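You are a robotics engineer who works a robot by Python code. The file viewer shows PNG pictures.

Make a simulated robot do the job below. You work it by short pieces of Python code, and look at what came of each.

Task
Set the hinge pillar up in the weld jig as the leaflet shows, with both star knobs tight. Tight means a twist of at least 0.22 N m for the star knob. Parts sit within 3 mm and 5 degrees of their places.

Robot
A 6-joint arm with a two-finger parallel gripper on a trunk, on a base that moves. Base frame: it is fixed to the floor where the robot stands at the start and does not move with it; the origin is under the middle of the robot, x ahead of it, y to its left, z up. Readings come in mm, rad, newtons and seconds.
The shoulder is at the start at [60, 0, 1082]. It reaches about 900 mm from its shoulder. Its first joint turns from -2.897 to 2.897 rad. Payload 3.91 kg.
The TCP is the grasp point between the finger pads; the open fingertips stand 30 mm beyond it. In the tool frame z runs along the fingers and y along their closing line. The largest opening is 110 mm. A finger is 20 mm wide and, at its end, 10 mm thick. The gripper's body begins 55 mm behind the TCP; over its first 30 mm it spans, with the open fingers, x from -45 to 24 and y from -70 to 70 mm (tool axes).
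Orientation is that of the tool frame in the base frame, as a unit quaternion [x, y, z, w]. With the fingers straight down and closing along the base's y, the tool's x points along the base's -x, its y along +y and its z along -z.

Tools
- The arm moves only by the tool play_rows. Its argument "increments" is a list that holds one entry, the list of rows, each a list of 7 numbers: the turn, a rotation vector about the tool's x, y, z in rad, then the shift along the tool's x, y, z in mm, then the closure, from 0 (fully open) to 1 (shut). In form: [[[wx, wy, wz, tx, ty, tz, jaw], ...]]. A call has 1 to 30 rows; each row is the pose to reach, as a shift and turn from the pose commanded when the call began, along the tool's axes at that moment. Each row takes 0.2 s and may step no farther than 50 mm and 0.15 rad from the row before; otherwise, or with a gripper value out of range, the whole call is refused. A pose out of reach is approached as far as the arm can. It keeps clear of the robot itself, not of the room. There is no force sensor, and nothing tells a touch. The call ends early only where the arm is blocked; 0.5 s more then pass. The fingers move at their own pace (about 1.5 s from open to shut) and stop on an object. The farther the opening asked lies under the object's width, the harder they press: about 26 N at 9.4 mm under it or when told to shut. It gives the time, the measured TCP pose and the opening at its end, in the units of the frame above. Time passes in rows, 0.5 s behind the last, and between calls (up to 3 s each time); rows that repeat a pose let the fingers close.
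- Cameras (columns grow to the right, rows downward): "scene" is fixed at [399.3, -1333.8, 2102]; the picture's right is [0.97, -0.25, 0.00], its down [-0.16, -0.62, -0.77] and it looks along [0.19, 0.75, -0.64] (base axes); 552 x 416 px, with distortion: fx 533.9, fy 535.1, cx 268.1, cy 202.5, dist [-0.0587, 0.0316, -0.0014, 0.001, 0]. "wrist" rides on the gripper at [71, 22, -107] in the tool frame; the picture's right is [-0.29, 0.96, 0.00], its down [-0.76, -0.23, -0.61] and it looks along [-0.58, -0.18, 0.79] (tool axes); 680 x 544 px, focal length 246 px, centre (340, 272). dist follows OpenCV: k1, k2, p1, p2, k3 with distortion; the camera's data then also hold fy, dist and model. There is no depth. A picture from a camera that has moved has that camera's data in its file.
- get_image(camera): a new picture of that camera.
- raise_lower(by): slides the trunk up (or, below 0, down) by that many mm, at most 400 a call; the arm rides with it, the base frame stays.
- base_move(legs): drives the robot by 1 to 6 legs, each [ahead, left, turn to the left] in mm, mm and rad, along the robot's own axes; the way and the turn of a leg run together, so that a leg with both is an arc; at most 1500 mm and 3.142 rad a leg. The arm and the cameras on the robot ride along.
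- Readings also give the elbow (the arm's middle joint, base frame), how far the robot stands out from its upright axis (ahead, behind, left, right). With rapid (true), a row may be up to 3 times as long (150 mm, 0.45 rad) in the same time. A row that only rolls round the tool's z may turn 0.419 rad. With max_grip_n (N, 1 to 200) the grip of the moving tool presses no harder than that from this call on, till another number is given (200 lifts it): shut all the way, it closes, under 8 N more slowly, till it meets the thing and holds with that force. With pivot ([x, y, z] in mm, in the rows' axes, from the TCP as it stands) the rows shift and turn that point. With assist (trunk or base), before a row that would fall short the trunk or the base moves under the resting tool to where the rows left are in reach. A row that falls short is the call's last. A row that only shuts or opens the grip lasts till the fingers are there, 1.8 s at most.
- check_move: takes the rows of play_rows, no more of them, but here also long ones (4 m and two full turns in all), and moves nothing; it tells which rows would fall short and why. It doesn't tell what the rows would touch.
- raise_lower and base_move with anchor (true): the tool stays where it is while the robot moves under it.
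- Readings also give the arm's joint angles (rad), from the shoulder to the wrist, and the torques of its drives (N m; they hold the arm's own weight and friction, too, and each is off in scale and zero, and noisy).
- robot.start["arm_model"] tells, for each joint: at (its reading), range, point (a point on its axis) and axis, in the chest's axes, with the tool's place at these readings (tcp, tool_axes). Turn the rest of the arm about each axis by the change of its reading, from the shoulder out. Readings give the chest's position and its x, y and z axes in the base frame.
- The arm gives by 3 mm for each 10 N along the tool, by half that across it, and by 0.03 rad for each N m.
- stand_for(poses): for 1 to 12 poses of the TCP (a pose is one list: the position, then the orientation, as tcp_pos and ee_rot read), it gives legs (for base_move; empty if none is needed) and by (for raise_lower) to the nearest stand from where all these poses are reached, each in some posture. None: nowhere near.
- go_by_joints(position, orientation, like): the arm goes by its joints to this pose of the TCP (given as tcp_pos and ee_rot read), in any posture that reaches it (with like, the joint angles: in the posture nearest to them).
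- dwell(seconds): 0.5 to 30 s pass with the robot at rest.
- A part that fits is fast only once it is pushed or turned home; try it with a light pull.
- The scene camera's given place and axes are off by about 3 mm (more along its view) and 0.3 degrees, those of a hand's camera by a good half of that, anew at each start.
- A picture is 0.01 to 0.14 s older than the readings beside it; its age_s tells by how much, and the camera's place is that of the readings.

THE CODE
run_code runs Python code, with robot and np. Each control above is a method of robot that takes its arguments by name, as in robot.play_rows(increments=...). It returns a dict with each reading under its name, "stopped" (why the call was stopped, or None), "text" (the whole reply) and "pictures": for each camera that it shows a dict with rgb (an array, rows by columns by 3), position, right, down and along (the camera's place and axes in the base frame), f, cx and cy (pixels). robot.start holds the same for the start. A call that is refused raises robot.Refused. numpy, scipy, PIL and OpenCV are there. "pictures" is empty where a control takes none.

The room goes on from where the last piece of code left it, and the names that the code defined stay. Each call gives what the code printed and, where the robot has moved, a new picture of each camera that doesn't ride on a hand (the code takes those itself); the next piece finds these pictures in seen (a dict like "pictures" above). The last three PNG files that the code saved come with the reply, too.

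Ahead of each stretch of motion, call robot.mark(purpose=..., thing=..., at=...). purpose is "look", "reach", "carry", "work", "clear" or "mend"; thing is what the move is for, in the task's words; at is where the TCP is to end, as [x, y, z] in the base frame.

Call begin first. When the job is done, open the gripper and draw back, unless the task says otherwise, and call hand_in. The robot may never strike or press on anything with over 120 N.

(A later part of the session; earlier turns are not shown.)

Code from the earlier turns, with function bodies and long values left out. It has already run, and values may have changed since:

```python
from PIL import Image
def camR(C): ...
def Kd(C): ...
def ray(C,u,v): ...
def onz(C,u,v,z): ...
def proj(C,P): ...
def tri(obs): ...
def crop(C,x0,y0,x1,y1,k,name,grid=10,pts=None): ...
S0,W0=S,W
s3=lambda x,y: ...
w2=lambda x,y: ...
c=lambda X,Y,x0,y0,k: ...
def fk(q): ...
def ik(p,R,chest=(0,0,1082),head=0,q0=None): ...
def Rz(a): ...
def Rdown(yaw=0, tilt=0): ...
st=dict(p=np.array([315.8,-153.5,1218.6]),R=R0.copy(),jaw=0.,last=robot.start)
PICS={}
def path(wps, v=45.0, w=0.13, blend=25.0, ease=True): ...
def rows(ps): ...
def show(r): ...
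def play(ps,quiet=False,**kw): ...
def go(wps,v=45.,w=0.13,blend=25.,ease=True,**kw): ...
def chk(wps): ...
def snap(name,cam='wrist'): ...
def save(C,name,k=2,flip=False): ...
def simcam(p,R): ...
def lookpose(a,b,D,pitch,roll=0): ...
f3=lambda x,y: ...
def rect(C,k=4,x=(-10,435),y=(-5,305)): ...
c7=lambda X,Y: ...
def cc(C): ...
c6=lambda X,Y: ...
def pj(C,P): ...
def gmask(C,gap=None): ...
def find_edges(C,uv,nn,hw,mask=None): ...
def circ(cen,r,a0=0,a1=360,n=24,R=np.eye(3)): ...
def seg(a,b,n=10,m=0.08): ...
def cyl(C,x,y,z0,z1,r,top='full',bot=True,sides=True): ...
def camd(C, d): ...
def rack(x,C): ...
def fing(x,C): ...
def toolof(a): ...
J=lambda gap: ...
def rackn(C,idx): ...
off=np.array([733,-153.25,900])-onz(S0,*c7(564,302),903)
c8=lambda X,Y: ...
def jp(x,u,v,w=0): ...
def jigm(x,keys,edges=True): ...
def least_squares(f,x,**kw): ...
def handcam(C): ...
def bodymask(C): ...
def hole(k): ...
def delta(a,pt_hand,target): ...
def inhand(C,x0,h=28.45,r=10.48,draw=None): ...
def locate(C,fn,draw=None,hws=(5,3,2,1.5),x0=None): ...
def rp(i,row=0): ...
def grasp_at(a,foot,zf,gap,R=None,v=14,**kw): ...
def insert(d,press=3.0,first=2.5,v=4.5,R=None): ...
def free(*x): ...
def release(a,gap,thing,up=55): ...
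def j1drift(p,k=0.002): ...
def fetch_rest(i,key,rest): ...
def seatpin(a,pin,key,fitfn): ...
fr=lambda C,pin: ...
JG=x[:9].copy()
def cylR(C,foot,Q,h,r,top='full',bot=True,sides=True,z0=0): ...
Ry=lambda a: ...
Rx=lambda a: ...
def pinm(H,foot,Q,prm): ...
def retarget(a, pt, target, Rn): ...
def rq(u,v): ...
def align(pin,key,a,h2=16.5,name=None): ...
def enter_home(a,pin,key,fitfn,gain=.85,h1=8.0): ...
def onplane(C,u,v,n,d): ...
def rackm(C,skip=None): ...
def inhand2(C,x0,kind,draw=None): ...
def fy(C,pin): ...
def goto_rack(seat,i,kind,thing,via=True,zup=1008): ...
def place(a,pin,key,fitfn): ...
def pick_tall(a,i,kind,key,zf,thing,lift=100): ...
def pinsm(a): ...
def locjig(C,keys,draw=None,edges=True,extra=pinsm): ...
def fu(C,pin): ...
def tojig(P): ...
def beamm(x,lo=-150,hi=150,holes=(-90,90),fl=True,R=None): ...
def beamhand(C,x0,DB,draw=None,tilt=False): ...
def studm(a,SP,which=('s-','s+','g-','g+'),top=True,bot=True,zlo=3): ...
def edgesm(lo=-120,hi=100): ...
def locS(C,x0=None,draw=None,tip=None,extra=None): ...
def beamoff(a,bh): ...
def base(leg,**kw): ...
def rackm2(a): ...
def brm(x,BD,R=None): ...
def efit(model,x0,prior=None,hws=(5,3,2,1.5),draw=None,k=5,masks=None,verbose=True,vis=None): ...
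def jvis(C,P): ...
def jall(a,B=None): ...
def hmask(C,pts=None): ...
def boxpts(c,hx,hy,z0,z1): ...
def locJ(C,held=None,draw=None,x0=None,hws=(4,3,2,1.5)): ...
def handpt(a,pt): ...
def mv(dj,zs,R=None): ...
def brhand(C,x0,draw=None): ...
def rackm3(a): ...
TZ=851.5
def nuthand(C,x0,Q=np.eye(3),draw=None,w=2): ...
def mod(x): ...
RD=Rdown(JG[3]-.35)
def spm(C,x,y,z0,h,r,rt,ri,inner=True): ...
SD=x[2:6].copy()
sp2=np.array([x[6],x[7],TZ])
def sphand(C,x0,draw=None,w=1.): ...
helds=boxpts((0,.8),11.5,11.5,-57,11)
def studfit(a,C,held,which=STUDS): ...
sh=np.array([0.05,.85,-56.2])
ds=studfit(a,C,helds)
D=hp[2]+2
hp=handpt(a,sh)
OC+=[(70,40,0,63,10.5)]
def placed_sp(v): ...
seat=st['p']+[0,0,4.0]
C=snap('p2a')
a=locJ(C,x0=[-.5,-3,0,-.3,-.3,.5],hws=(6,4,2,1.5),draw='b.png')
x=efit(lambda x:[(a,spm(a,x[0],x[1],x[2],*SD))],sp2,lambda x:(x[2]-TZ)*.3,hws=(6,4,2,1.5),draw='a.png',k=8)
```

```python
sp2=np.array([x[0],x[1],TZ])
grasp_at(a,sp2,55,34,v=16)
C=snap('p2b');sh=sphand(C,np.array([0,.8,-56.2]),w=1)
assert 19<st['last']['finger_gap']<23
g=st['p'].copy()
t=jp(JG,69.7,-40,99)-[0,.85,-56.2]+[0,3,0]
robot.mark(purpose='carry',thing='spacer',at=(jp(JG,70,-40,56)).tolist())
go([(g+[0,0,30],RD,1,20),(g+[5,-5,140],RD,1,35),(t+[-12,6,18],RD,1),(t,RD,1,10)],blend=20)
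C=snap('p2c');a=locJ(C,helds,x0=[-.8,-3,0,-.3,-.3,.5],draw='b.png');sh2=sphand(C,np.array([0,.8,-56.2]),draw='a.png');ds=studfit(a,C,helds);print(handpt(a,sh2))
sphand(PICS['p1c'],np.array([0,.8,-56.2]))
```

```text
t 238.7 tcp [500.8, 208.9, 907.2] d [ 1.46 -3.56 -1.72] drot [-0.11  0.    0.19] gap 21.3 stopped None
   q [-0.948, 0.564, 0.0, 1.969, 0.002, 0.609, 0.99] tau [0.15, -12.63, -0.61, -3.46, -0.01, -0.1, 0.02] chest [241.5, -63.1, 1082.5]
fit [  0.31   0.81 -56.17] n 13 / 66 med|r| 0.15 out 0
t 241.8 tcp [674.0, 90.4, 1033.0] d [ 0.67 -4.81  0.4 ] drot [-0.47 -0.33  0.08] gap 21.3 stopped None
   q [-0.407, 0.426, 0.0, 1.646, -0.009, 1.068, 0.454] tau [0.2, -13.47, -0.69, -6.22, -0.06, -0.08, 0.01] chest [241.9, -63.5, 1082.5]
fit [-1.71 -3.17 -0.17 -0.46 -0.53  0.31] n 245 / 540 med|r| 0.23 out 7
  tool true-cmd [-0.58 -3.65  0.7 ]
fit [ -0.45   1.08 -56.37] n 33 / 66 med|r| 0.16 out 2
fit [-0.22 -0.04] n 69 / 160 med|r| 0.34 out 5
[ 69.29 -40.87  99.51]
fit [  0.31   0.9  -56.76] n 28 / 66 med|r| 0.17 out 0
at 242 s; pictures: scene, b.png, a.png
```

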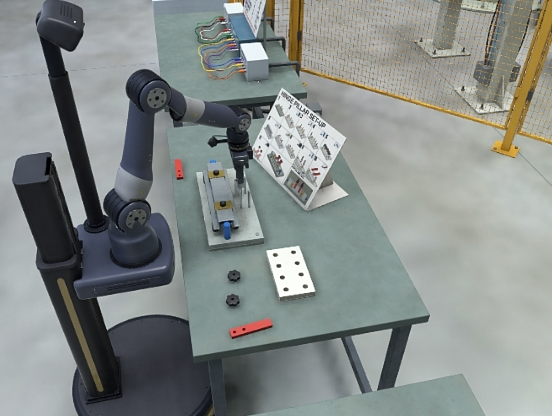

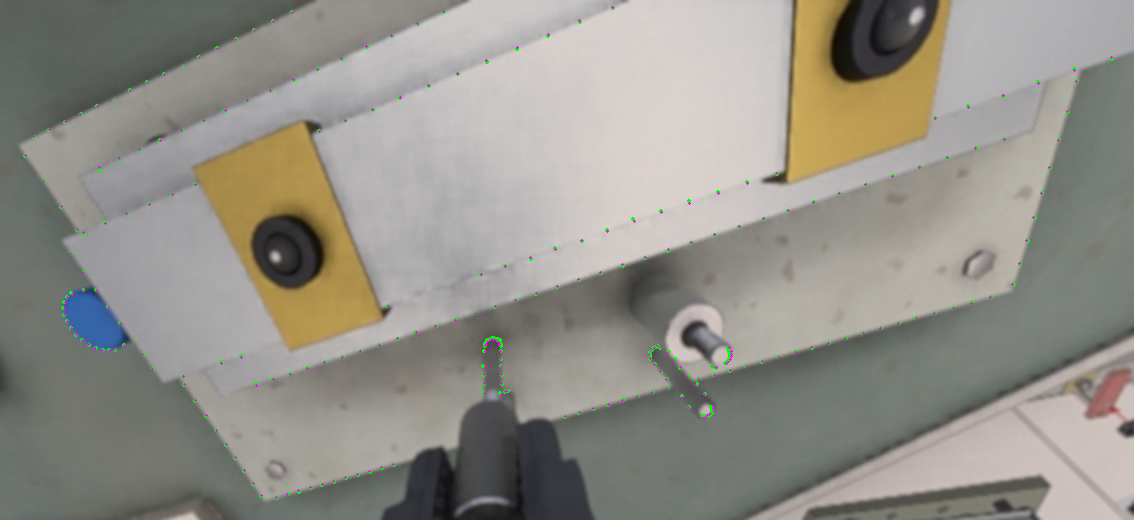

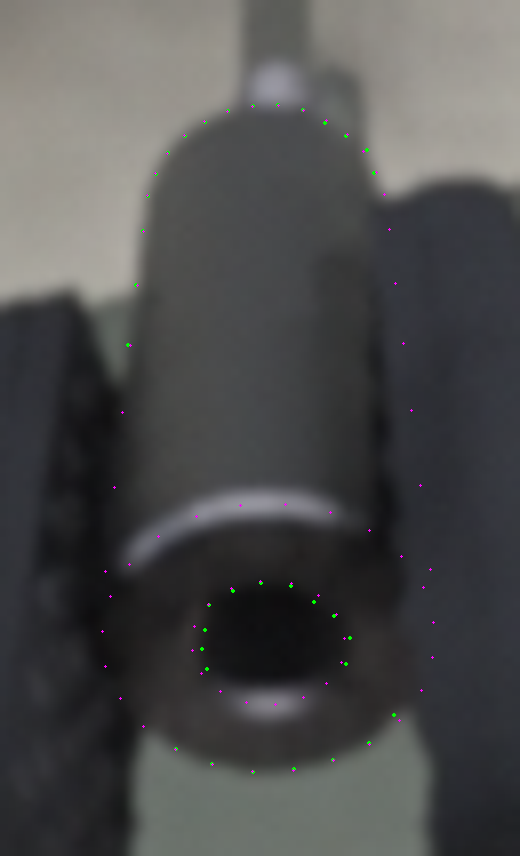

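```python
sh=np.array([-.45,.95,-56.37]);hp=handpt(a,sh)
mv([69.6-hp[0],-40.1-hp[1]],(1.5,3.2,4.5))
C=snap('p2d');a=locJ(C,helds,x0=PICS['p2c']['x']);hp=handpt(a,sh);print(hp)
mv([(69.6-hp[0])*.9,(-40.1-hp[1])*.9],(.7,3,5.5,hp[2]-86))
C=snap('p2e');a=locJ(C,helds,x0=PICS['p2d']['x']);hp=handpt(a,sh);print(hp)
assert hp[2]<87.3
mv([(69.8-hp[0])*.8,(-40-hp[1])*.8],(4,11,20,30,40))
C=snap('p2f');a=locJ(C,helds,x0=PICS['p2e']['x']);hp=handpt(a,sh);print(hp)
assert hp[2]<49
D=hp[2]+.8
mv([(69.7-hp[0])*.7,(-40-hp[1])*.7],(6,15,25,34,D-4,D))
C=snap('p2g');a=locJ(C,helds,x0=PICS['p2f']['x']);hp=handpt(a,sh);print(hp);sphand(C,sh);save(C,'w.png')
```

```text
t 242.7 tcp [675.6, 92.8, 1028.8] d [ 1.91 -3.29  0.7 ] drot [-0.46 -0.22  0.08] gap 21.3 stopped None
   q [-0.407, 0.438, 0.0, 1.646, -0.009, 1.056, 0.454] tau [0.5, -13.88, -0.64, -5.68, -0.01, -0.1, -0.01] chest [242.0, -63.5, 1082.5]
fit [ 0.02 -3.02 -0.64 -0.49 -0.48  0.31] n 239 / 540 med|r| 0.25 out 12
  tool true-cmd [ 1.07 -3.54  0.17]
[ 71.19 -39.94  94.49]
t 243.8 tcp [673.7, 92.9, 1020.0] d [ 1.45 -3.11  0.39] drot [-0.47 -0.33  0.08] gap 21.3 stopped None
   q [-0.408, 0.447, 0.0, 1.663, -0.009, 1.03, 0.456] tau [0.3, -14.02, -0.66, -5.52, -0.02, -0.08, 0.02] chest [242.0, -63.4, 1082.5]
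fit [-0.52 -3.09 -0.48 -0.44 -0.52  0.32] n 238 / 540 med|r| 0.23 out 6
  tool true-cmd [ 0.6  -3.51  0.36]
[ 69.33 -40.03  86.19]
t 245.3 tcp [673.8, 91.9, 979.1] d [ 1.17 -4.12 -0.51] drot [-0.46 -0.22  0.08] gap 21.3 stopped None
   q [-0.41, 0.522, 0.0, 1.705, -0.009, 0.913, 0.459] tau [-0.16, -14.43, -0.67, -5.49, -0.03, -0.13, 0.06] chest [242.0, -63.5, 1082.5]
fit [-0.64 -4.03 -0.74 -0.22 -0.36  0.4 ] n 199 / 540 med|r| 0.18 out 7
  tool true-cmd [ 0.21 -3.96 -0.2 ]
[ 69.16 -40.27  45.64]
t 246.6 tcp [674.7, 92.7, 935.3] d [ 1.69 -3.49  2.13] drot [-0.24 -0.22  0.08] gap 20.9 stopped None
   q [-0.407, 0.613, 0.0, 1.731, -0.009, 0.796, 0.456] tau [0.71, -12.15, -0.71, -3.88, -0.08, -0.5, -0.02] chest [241.7, -63.4, 1082.7]
fit [ 0.12 -4.22  2.72 -0.22 -0.27  0.33] n 126 / 540 med|r| 0.18 out 6
  tool true-cmd [ 0.77 -4.24  3.16]
[ 70.03 -40.33   2.55]
fit [ -0.83   0.89 -57.26] n 27 / 66 med|r| 0.14 out 3
at 247 s; pictures: scene, w.png
```

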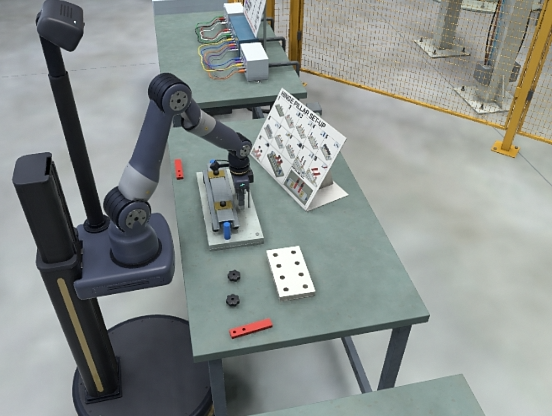

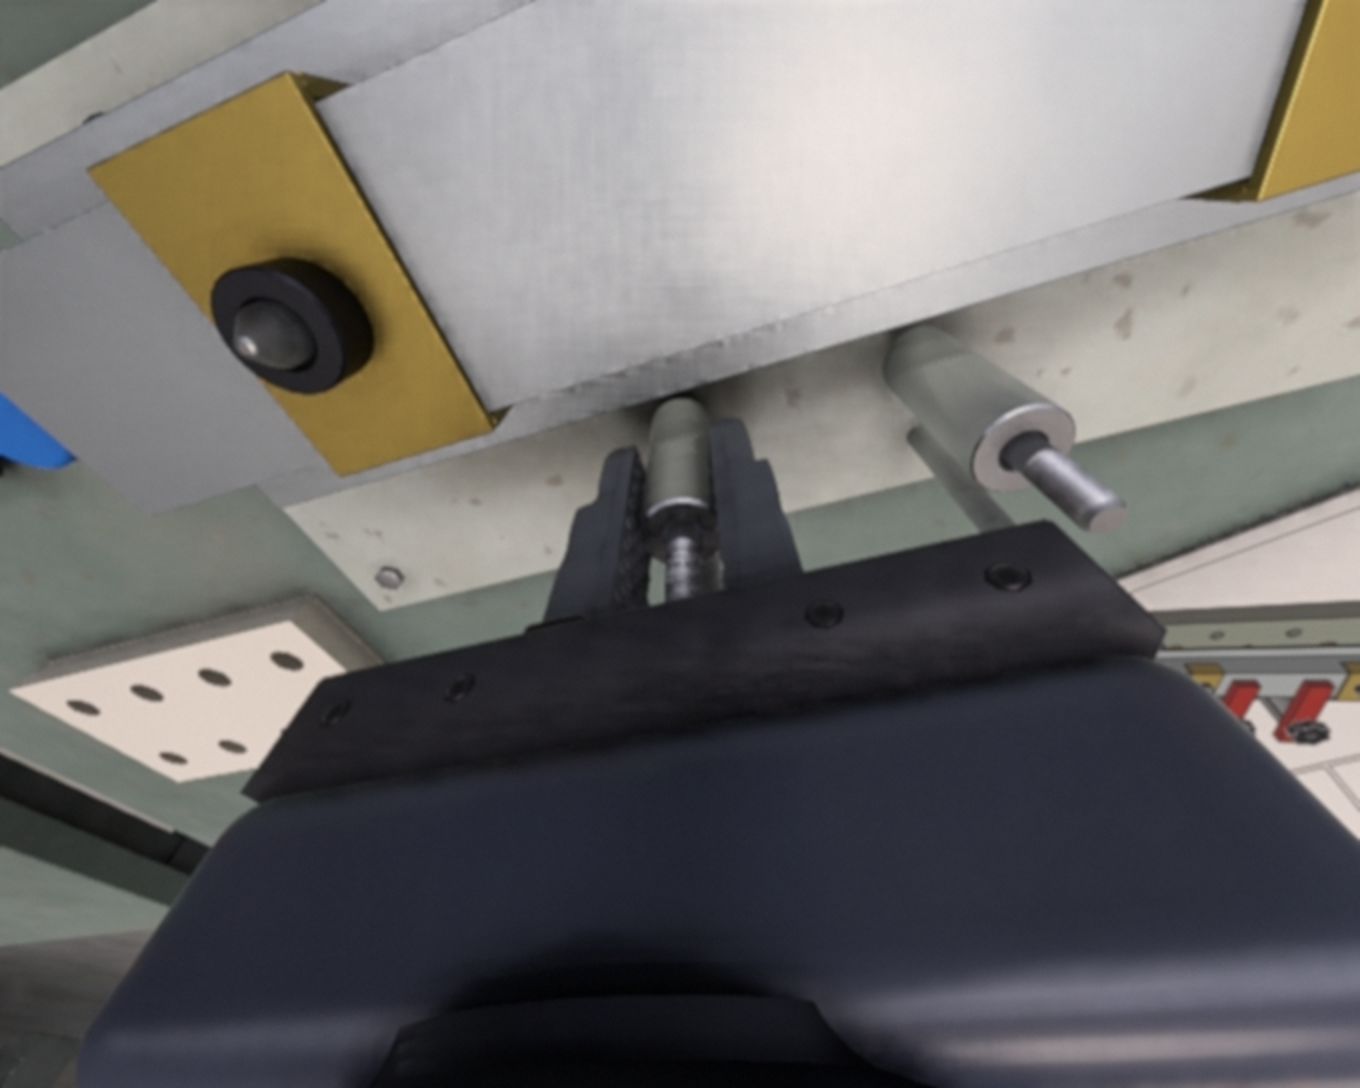

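```python
aS=a;OC+=[(70,-40,0,63,10.5)]
tp=PICS['p2a']['true'];ty1=camd(cc(PICS['y1a']),[-1.5,0,-2,-.38,-.29,.29])
for z in (860,862): print([onz(tp,*w2(*uv),z) for uv in[(1074,168),(1062,258),(1108,203),(1205,172)]],[onz(ty1,*w2(*uv),z) for uv in[(897,357),(977,354)]])
print(onz(tp,*w2(1057,171),TZ),onz(tp,*w2(1046,250),TZ))
t1=PICS['r1']['true'];t22=PICS['r22']['true']
print([onz(t1,*w2(*uv),861.5) for uv in[(26,265),(196,424),(222,403)]],onz(t1,*w2(232,398),TZ))
print([onz(S0,*c7(*uv),864.5)+off for uv in[(276,888),(342,870),(240,872),(262,925),(520,792),(545,842)]])
print([onz(S0,*c8(*uv),864.5)+off for uv in[(157,523),(153,488),(115,395),(170,392),(130,540),(188,537)]])
```

```text
[array([473.59, 352.52, 860.  ]), array([500.21, 351.67, 860.  ]), array([487.7 , 364.38, 860.  ]), array([488.97, 392.6 , 860.  ])] [array([504.44, 474.52, 860.  ]), array([478.05, 475.49, 860.  ])]
[array([473.16, 351.34, 862.  ]), array([499.51, 350.49, 862.  ]), array([487.12, 363.07, 862.  ]), array([488.38, 391.01, 862.  ])] [array([505.23, 473.88, 862.  ]), array([479.16, 474.84, 862.  ])]
[474.4  352.25 851.5 ] [498.4  350.87 851.5 ]
[array([ 572.05, -407.21,  861.5 ]), array([ 654.38, -408.37,  861.5 ]), array([ 651.61, -384.59,  861.5 ])] [ 651.66 -387.27  851.5 ]
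[array([ 544.17, -412.45,  861.5 ]), array([ 571.93, -410.25,  861.5 ]), array([ 531.59, -401.12,  861.5 ]), array([ 535.1 , -428.82,  861.5 ]), array([ 651.72, -389.68,  861.5 ]), array([ 655.28, -416.92,  861.5 ])]
[array([484.93, 365.06, 861.5 ]), array([486.52, 394.3 , 861.5 ]), array([477.42, 478.63, 861.5 ]), array([504.8 , 474.31, 861.5 ]), array([470.55, 354.56, 861.5 ]), array([498.14, 349.99, 861.5 ])]
at 247 s; pictures: none, as the robot has not moved
```

```python
seat=st['p']+[0,0,2.7]
robot.mark(purpose='clear',thing='spacer',at=(seat+[0,0,75]).tolist())
play([(seat,RD,1.),(seat,RD,J(33))],quiet=True)
robot.mark(purpose='reach',thing='clamp strap',at=[489,413,885])
Rs=Rdown(87.4)
go([(seat+[0,0,85],RD,J(33),25),((560,290,1022),Rdown(60),J(42)),((490,410,980),Rs,J(44)),((489.5,414,920),Rs,J(44),20)],blend=18)
C=snap('s1a');c0=camd(cc(C),np.zeros(6));save(C,'w.png')
def stm(x,D,R=None,ends=(1,1)):
    # x: centre of the stud hole on the top face, yaw (toward the guide hole)
    cen=np.array(x[:3]);Q=Rz(x[3]) if R is None else R;hw,r1,r2,le,ln=D;P=lambda u,v,w=0:cen+Q@[u,v,w]
    L=[circ(cen,r1,n=20,R=Q),circ(P(28,0),r2,n=20,R=Q),seg(P(-ln,-hw),P(le,-hw),24,.03),seg(P(-ln,hw),P(le,hw),24,.03)]
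    if ends[0]:L.append(seg(P(le,-hw),P(le,hw),8))
    if ends[1]:L.append(seg(P(-ln,-hw),P(-ln,hw),8))
    return L
print(onz(c0,340,200,863))
```

```text
t 251.7 tcp [488.1, 410.0, 918.5] d [-1.4 -4.  -1.5] drot [-0.33 -0.32  0.01] gap 44.2 stopped None
   q [-1.204, 0.852, 0.0, 1.344, -0.01, 0.948, -0.323] tau [0.47, -20.26, -0.66, -4.77, -0.01, -0.11, -0.01] chest [241.4, -63.8, 1081.9]
[485.49 403.76 863.  ]
at 252 s; pictures: scene, w.png
```

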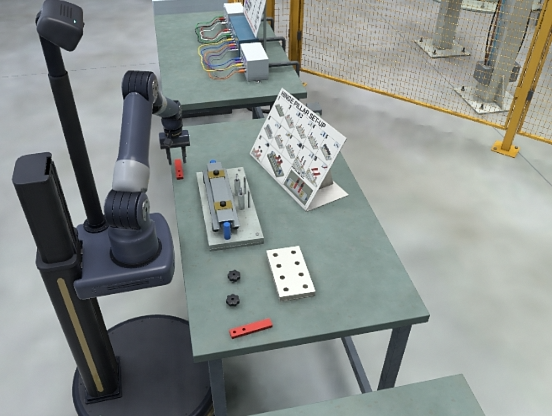

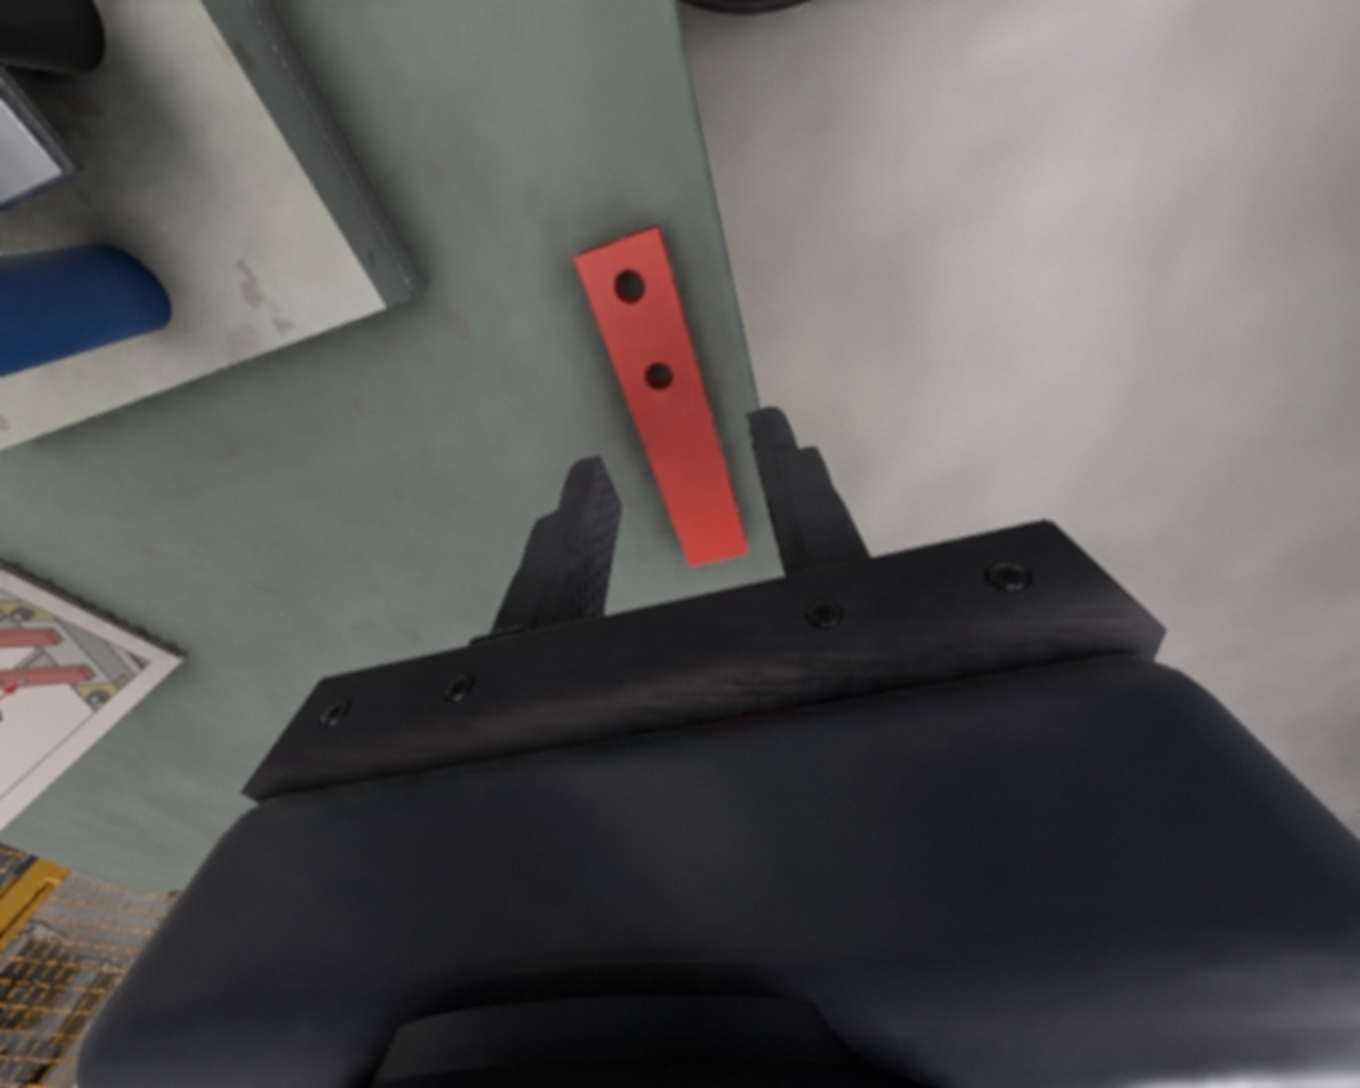

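```python
h1=onz(c0,*w2(658,376),863);h2=onz(c0,*w2(629,286),863);print(h1,h2,np.linalg.norm(h1-h2))
x=efit(lambda x:[(c0,stm(x,x[4:]))],[h1[0],h1[1],863,np.degrees(np.arctan2(*(h2-h1)[1::-1])),13.2,4.6,4.6,40.5,82.5],draw='a.png',k=6,hws=(4,2,1.5))
xs1=x.copy()
def mod(x):
    cen=np.array(x[:3]);Q=Rz(x[3]);hw,r1,r2,le,ln=xs1[4:];P=lambda u,v,w=0:cen+Q@[u,v,w]
    L=stm(x,xs1[4:],ends=(1,0));return [(tp,L+[seg(P(le,-hw,-x[4]),P(le,hw,-x[4]),8)])]
efit(mod,[488.7,392,861,xs1[3],10],draw='b.png',k=6,hws=(4,2,1.5))
```

```text
[489.74 393.36 863.  ] [488.24 365.38 863.  ] 28.02259564266879
fit [489.66 393.54 862.74 -92.78  13.15   4.46   4.5   39.89  82.46] n 104 / 104 med|r| 0.09 out 0
fit [488.59 391.04 861.78 -92.63  11.13] n 88 / 104 med|r| 0.16 out 0
at 252 s; pictures: a.png, b.png
```

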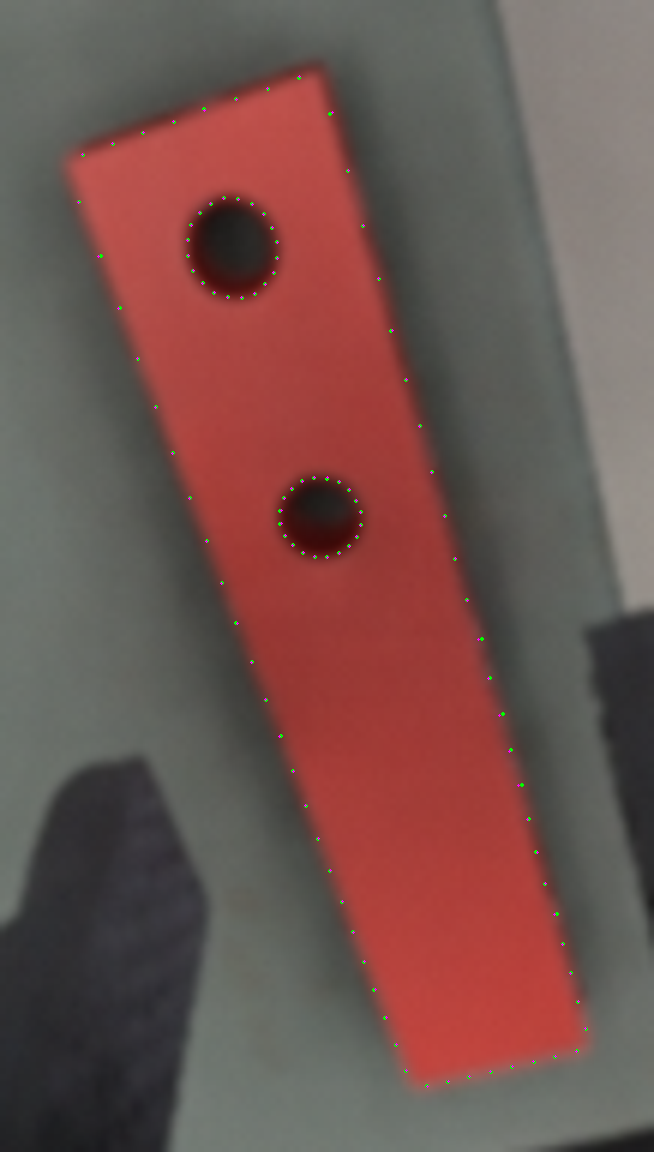

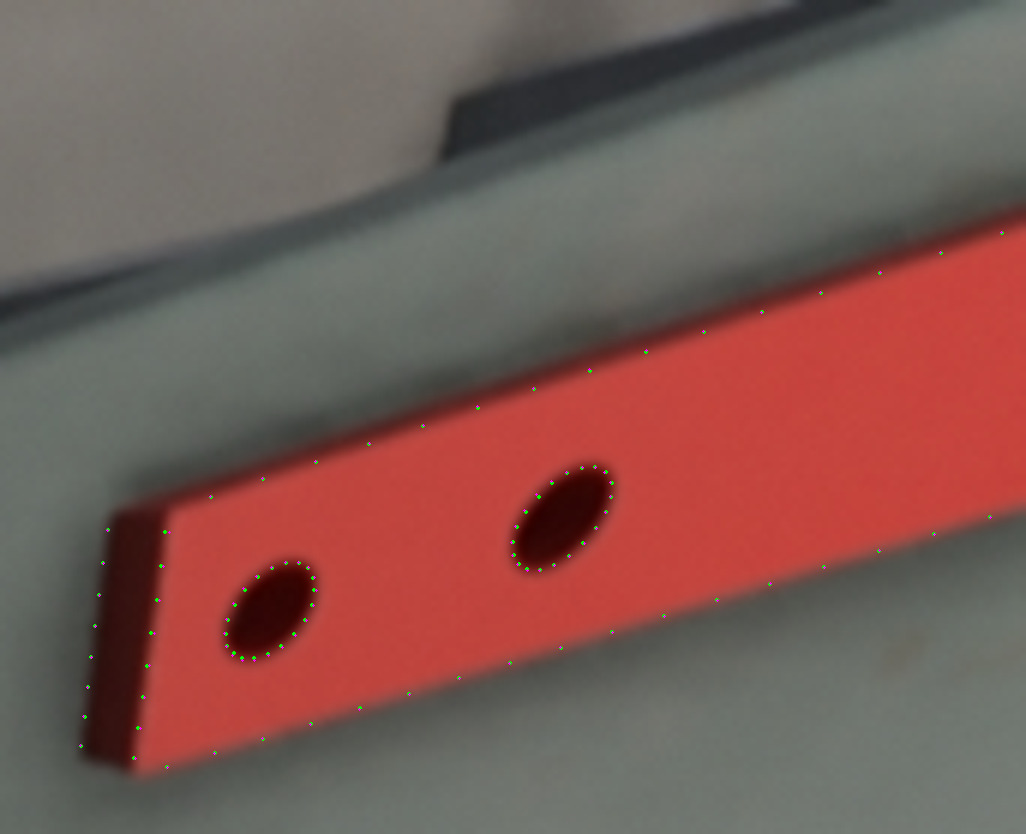

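```python
STD=xs1[4:].copy();STT=10.7
def grasp_strap(c0,x):
    cen=np.array(x[:3])-Rz(x[3])@[21.8,0,0];R=Rdown((x[3]+180+90)%360-90)
    grasp_at(c0,cen,22.5,42,R=R)
    assert 23<st['last']['finger_gap']<28
    return R
def sthand(C,x0,draw=None,tilt=False):
    H=handcam(C)
    def m(x):
        return [(H,stm(x,STD,R=Rz(x[3])@Ry(x[4])))]
    return efit(m,x0,lambda x:np.r_[(x[2]-x0[2])*.2,(x[4]-x0[4])*(.1 if tilt else 3)],masks=[bodymask(H)],draw=draw,k=5,hws=(5,3,2,1.5))
Rs=grasp_strap(c0,xs1)
C=snap('s1b');sth=sthand(C,np.array([-22,.8,-22.5,180,0]),tilt=True)
g=st['p'].copy();RS=Rdown(JG[3]+180-.3)
t=jp(JG,48.2,40,97+33.3)+[1,0,0]
robot.mark(purpose='carry',thing='clamp strap',at=jp(JG,48.2,40,97).tolist())
go([(g+[0,0,30],Rs,1,18),(g+[15,-20,135],Rdown(100),1,35),(t+[-10,20,22],RS,1,35),(t,RS,1,10)],w=.12,blend=22)
C=snap('s1c');sth2=sthand(C,sth,tilt=True,draw='a.png');save(C,'w.png')
```

```text
t 253.5 tcp [491.7, 410.8, 883.8] d [ 0.11 -4.77 -1.44] drot [-0.49 -0.31  0.1 ] gap 25.5 stopped None
   q [-1.201, 0.923, 0.0, 1.337, -0.01, 0.885, -0.326] tau [0.27, -20.26, -0.65, -4.57, -0.02, 0.0, 0.01] chest [241.5, -63.8, 1081.9]
fit [-22.37   0.83 -21.81 180.07   0.98] n 72 / 104 med|r| 0.14 out 0
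t 258.1 tcp [658.1, 171.5, 1006.7] d [ 1.47 -2.48 -1.  ] drot [-0.   -0.11  0.03] gap 25.5 stopped None
   q [-0.588, 0.52, 0.0, 1.597, 0.0, 1.021, -2.508] tau [-0.25, -15.97, -0.6, -5.88, -0.11, -0.11, 0.06] chest [242.2, -63.7, 1083.7]
fit [-23.29   1.27 -19.52 179.74  -2.99] n 69 / 104 med|r| 0.28 out 7
at 258 s; pictures: scene, a.png, w.png
```

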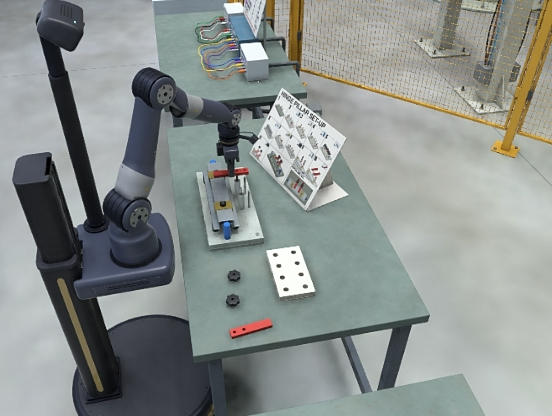

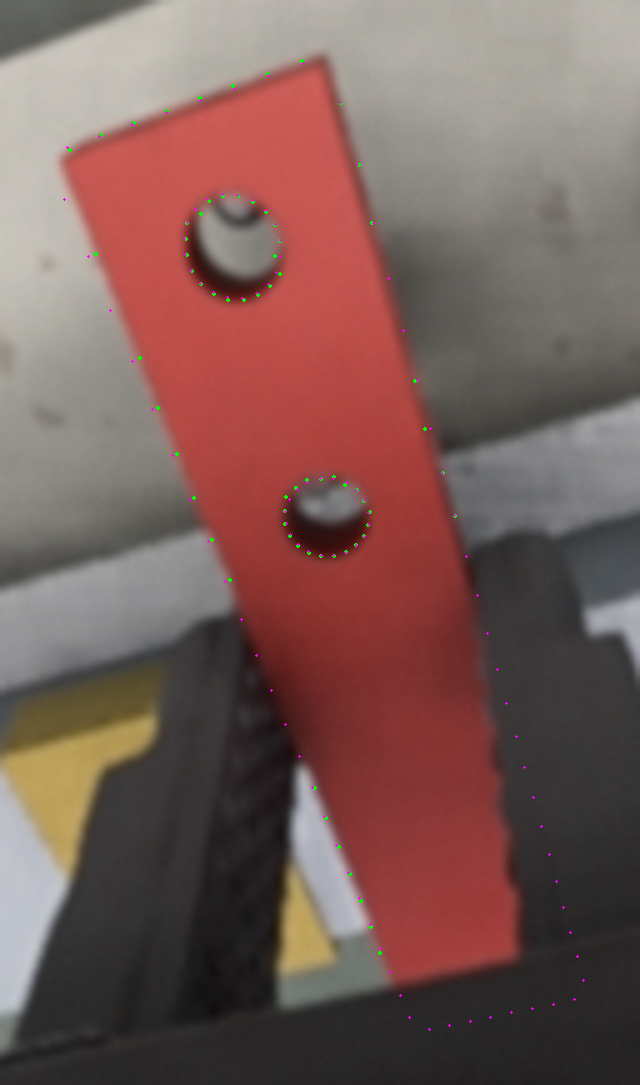

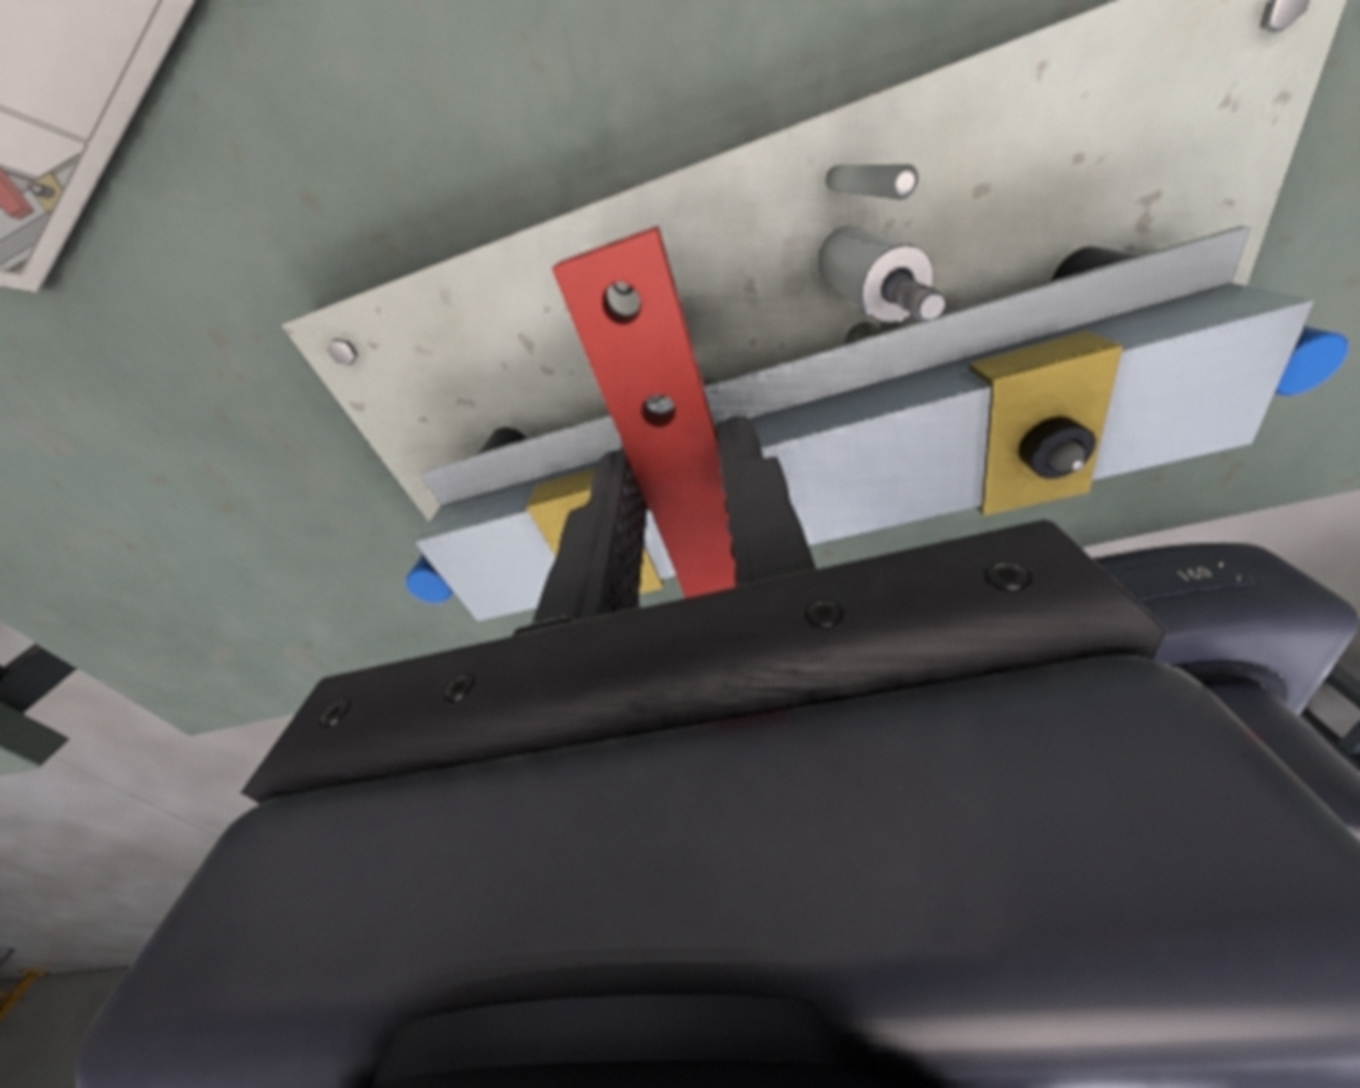

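```python
im=np.hstack([PICS['s1b']['rgb'][100:310,265:385],PICS['s1c']['rgb'][100:310,265:385]]);Image.fromarray(im).resize((1440,1260),Image.BICUBIC).save('w.png')
sth=sthand(PICS['s1b'],np.array([-22,.8,-22.5,180,0]))
heldst=[(x_,.8+y_,z_) for x_ in(-64,62) for y_ in(-15,15) for z_ in(-34,-21)]
STUDS=['s-','s+','g-','g+']
a=locJ(C,heldst,x0=[0,0,0,-.2,-.2,.1],draw='a.png',hws=(6,4,2,1.5))
def stpts(a,sth):
    Q=Rz(sth[3]);return [handpt(a,sth[:3]+Q@[u,0,-STT]) for u in(0,28)]
print(stpts(a,sth))
ds=studfit(a,C,heldst)
crop(C,290,130,350,220,14,'b.png',pts=np.vstack([pj(a,circ(jp(JG,70,40,91.7),3.8,n=12)[0]),pj(a,circ(jp(JG,98,40,72.3),3.7,n=12)[0])]))
```

```text
fit [-22.43   0.83 -21.71 179.86   0.02] n 72 / 104 med|r| 0.14 out 0
fit [-2.63 -2.58 -0.59  0.15 -0.18  0.1 ] n 214 / 540 med|r| 0.17 out 13
  tool true-cmd [-2.34 -2.42 -0.74]
[array([69.5 , 36.71, 97.22]), array([97.5 , 36.54, 97.3 ])]
fit [ 0.05 -0.11] n 46 / 160 med|r| 0.24 out 3
at 258 s; pictures: w.png, a.png, b.png
```

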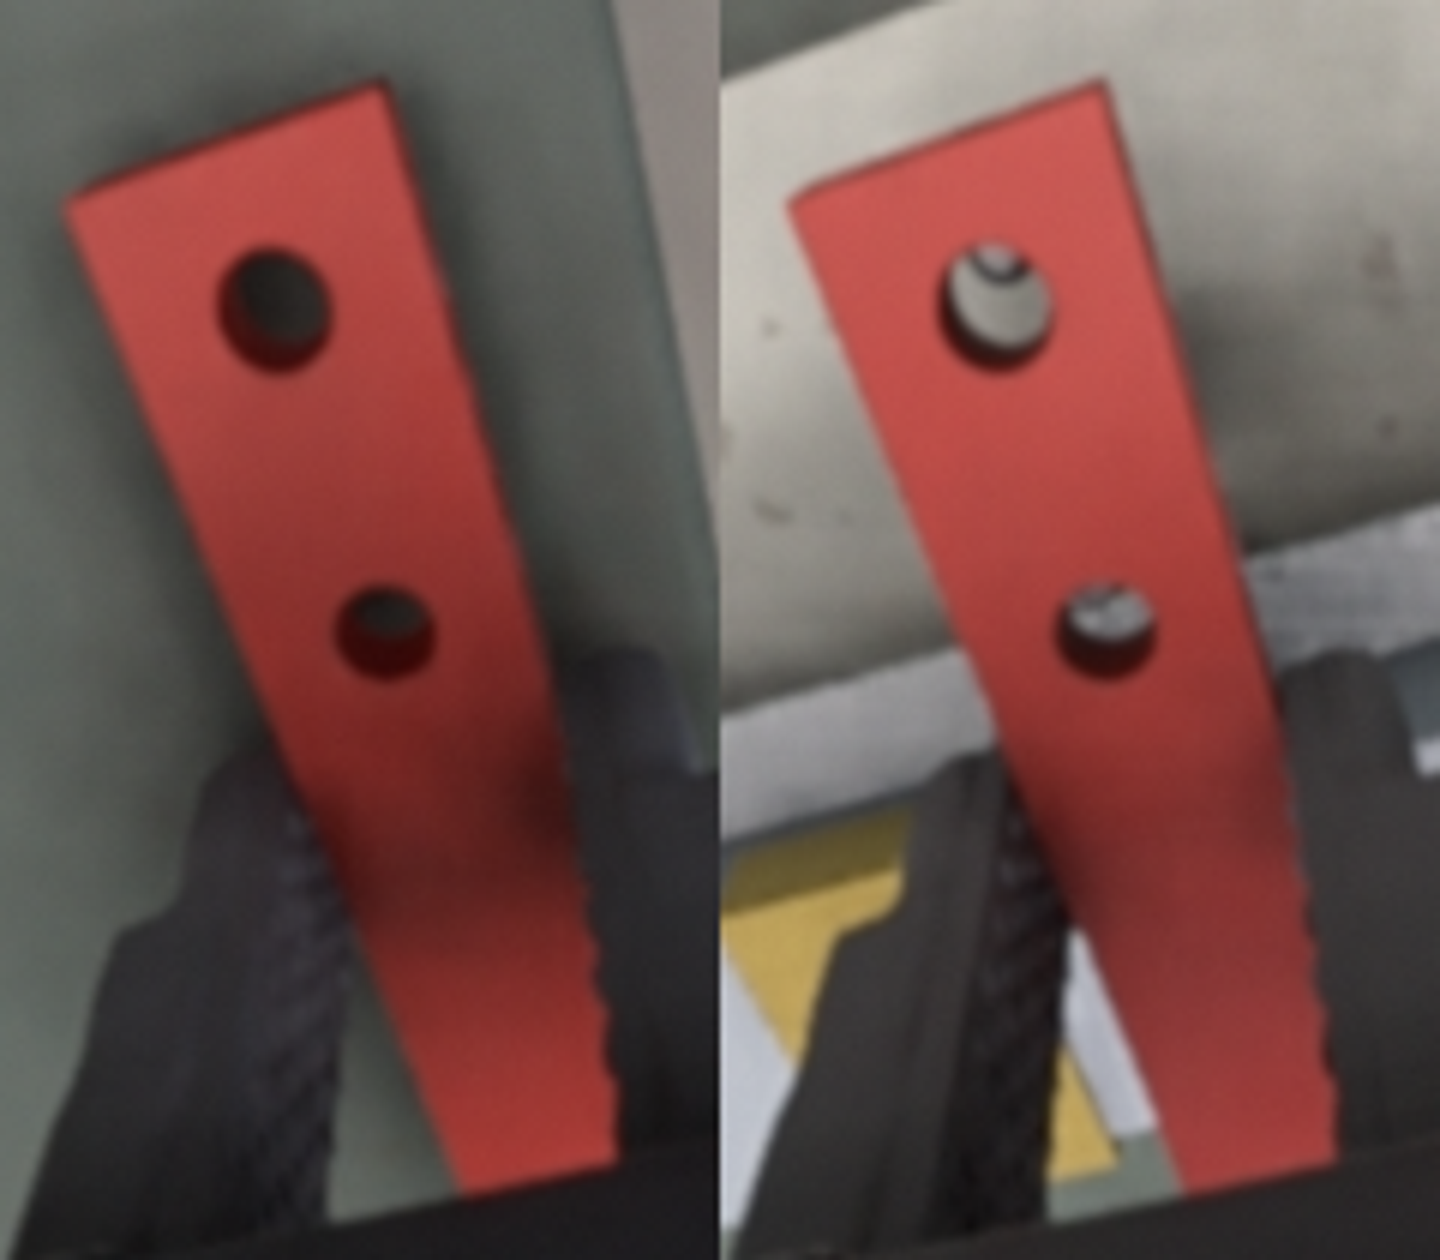

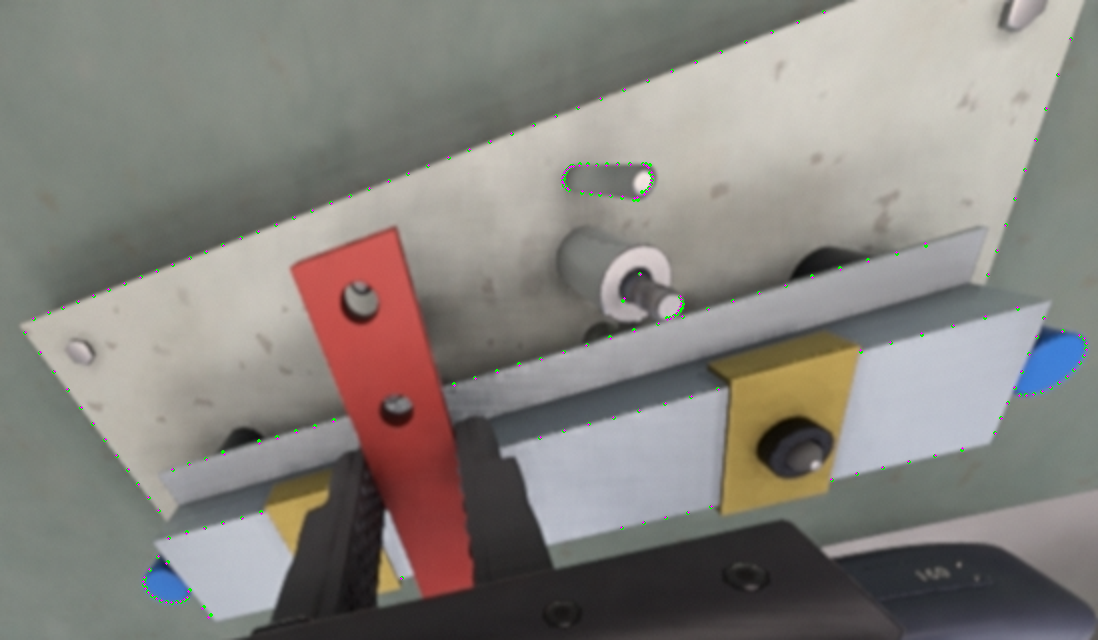

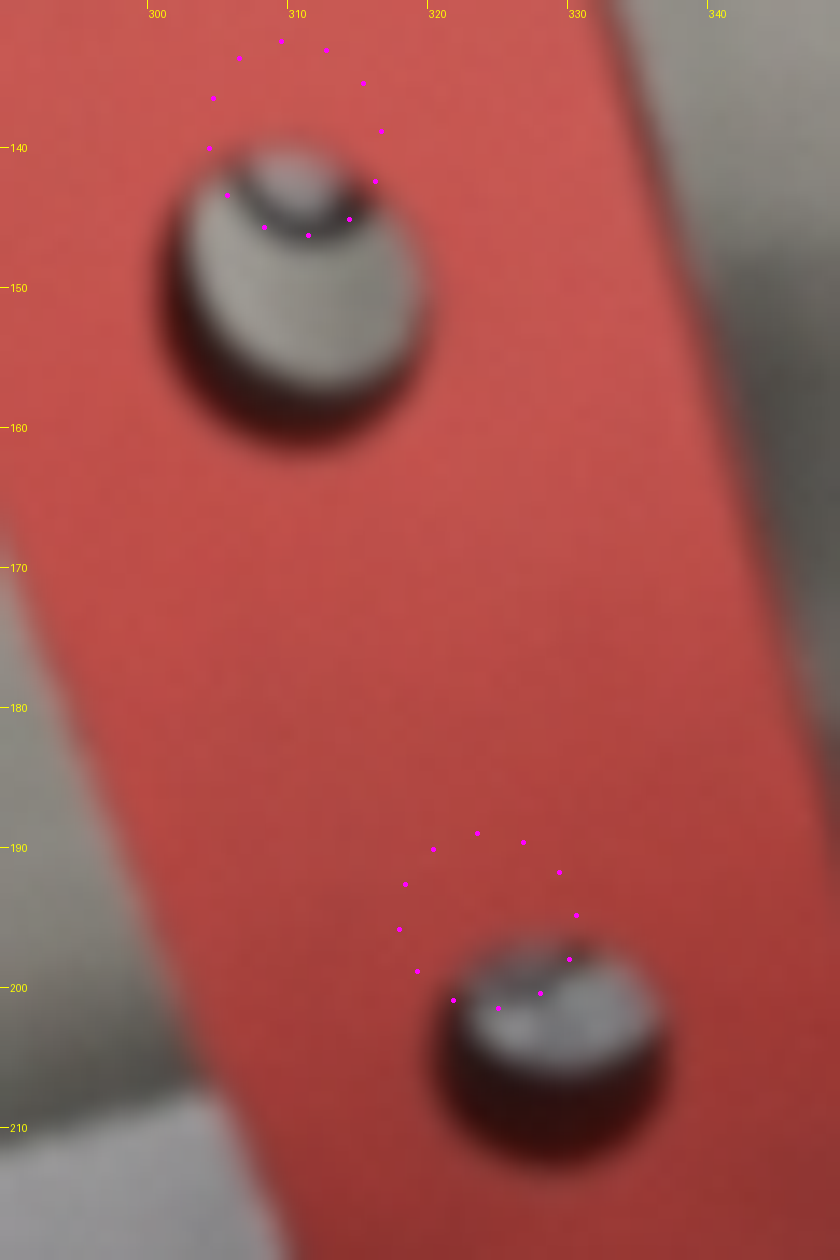

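```python
def strap_step(v,zs,name,prev,gain=1.,turn=True):
    global RS
    a=PICS[prev]['true'];p1,p2=stpts(a,sth)
    dyaw=-np.degrees((p2[1]-p1[1])/28)*(gain if turn else 0)
    RS=Rz(dyaw)@st['R']
    dj=np.array([70-p1[0],v-p1[1]-np.radians(dyaw)*22])*gain
    mv(dj,zs(p1[2]),R=RS)
    C=snap(name);a=locJ(C,heldst,x0=PICS[prev]['x']);P=stpts(a,sth);print('holes',P);return a,P
a,P=strap_step(40,lambda w:(1,2,w-94.3),'s1d','s1c')
C=PICS['s1d'];crop(C,290,130,350,220,14,'b.png',pts=np.vstack([pj(a,circ(jp(JG,70,40,91.7),3.8,n=12)[0]),pj(a,circ(jp(JG,98,40,72.3),3.7,n=12)[0])]))
```

```text
t 258.9 tcp [658.1, 174.9, 1003.9] d [ 0.82 -2.22 -0.88] drot [-0.11  0.    0.26] gap 25.5 stopped None
   q [-0.597, 0.529, 0.0, 1.593, -0.002, 1.019, -2.508] tau [-0.13, -16.33, -0.65, -5.86, -0.05, -0.1, 0.04] chest [242.2, -63.7, 1083.7]
fit [-3.44 -1.94 -0.12  0.06 -0.16  0.27] n 203 / 540 med|r| 0.17 out 9
  tool true-cmd [-3.25 -2.16 -0.3 ]
holes [array([69.07, 40.22, 94.74]), array([97.07, 40.3 , 94.82])]
at 259 s; pictures: scene, b.png
```

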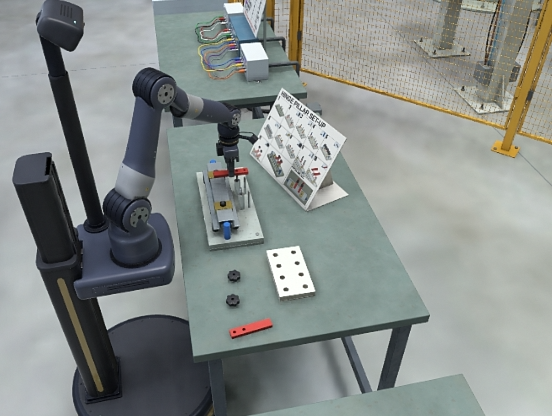

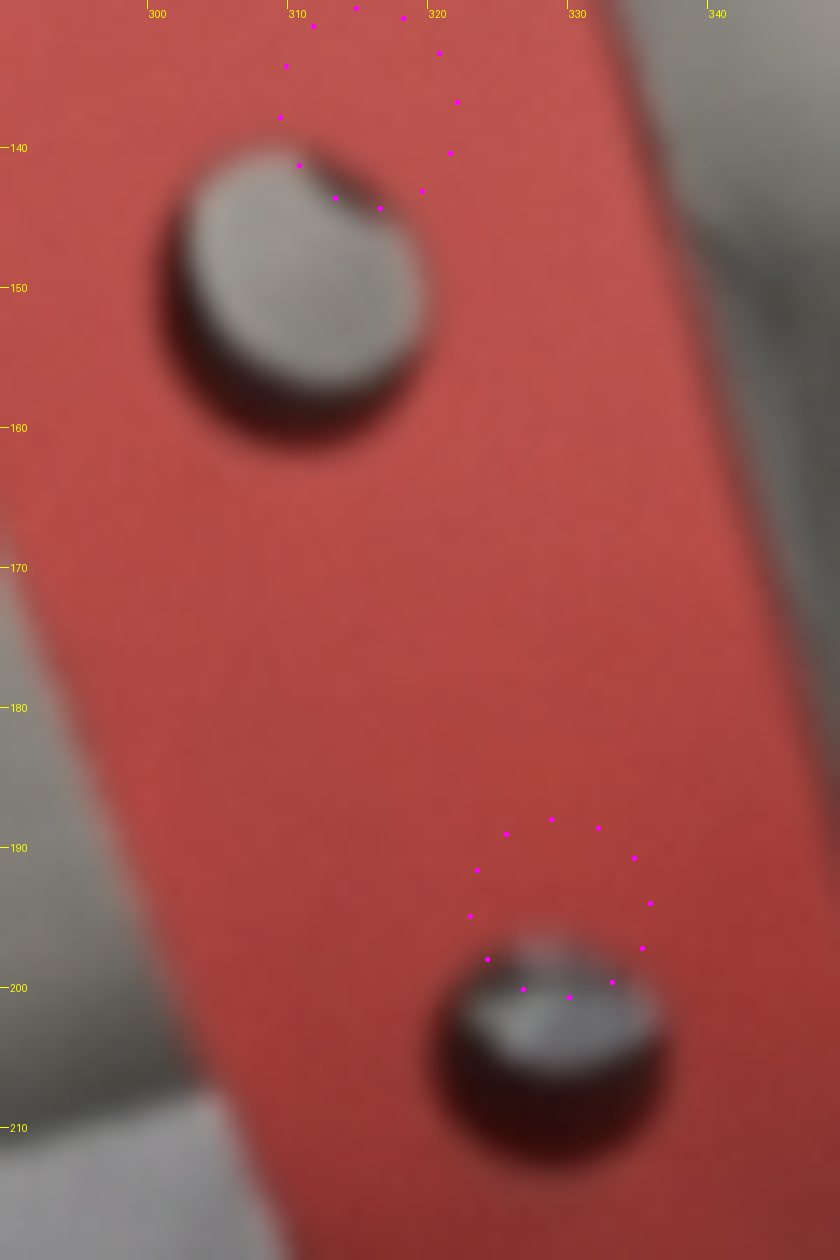

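```python
a,P=strap_step(40,lambda w:(.7,2,w-88.8),'s1e','s1d',gain=.9,turn=False)
C=PICS['s1e'];crop(C,290,130,350,220,14,'b.png',pts=np.vstack([pj(a,circ(jp(JG,70,40,91.7),3.8,n=12)[0]),pj(a,circ(jp(JG,98,40,72.3),3.7,n=12)[0])]))
```

```text
t 260.0 tcp [658.7, 174.0, 999.3] d [ 0.6  -2.88  0.46] drot [-0.11  0.    0.15] gap 25.5 stopped None
   q [-0.595, 0.539, 0.0, 1.595, -0.002, 1.005, -2.508] tau [-0.38, -16.62, -0.68, -6.04, 0.09, -0.06, 0.0] chest [242.2, -63.8, 1083.7]
fit [-3.42 -1.5   0.01  0.01 -0.18  0.22] n 194 / 540 med|r| 0.16 out 8
  tool true-cmd [-3.17 -1.74 -0.21]
holes [array([69.98, 40.4 , 88.9 ]), array([97.98, 40.46, 88.99])]
at 260 s; pictures: scene, b.png
```

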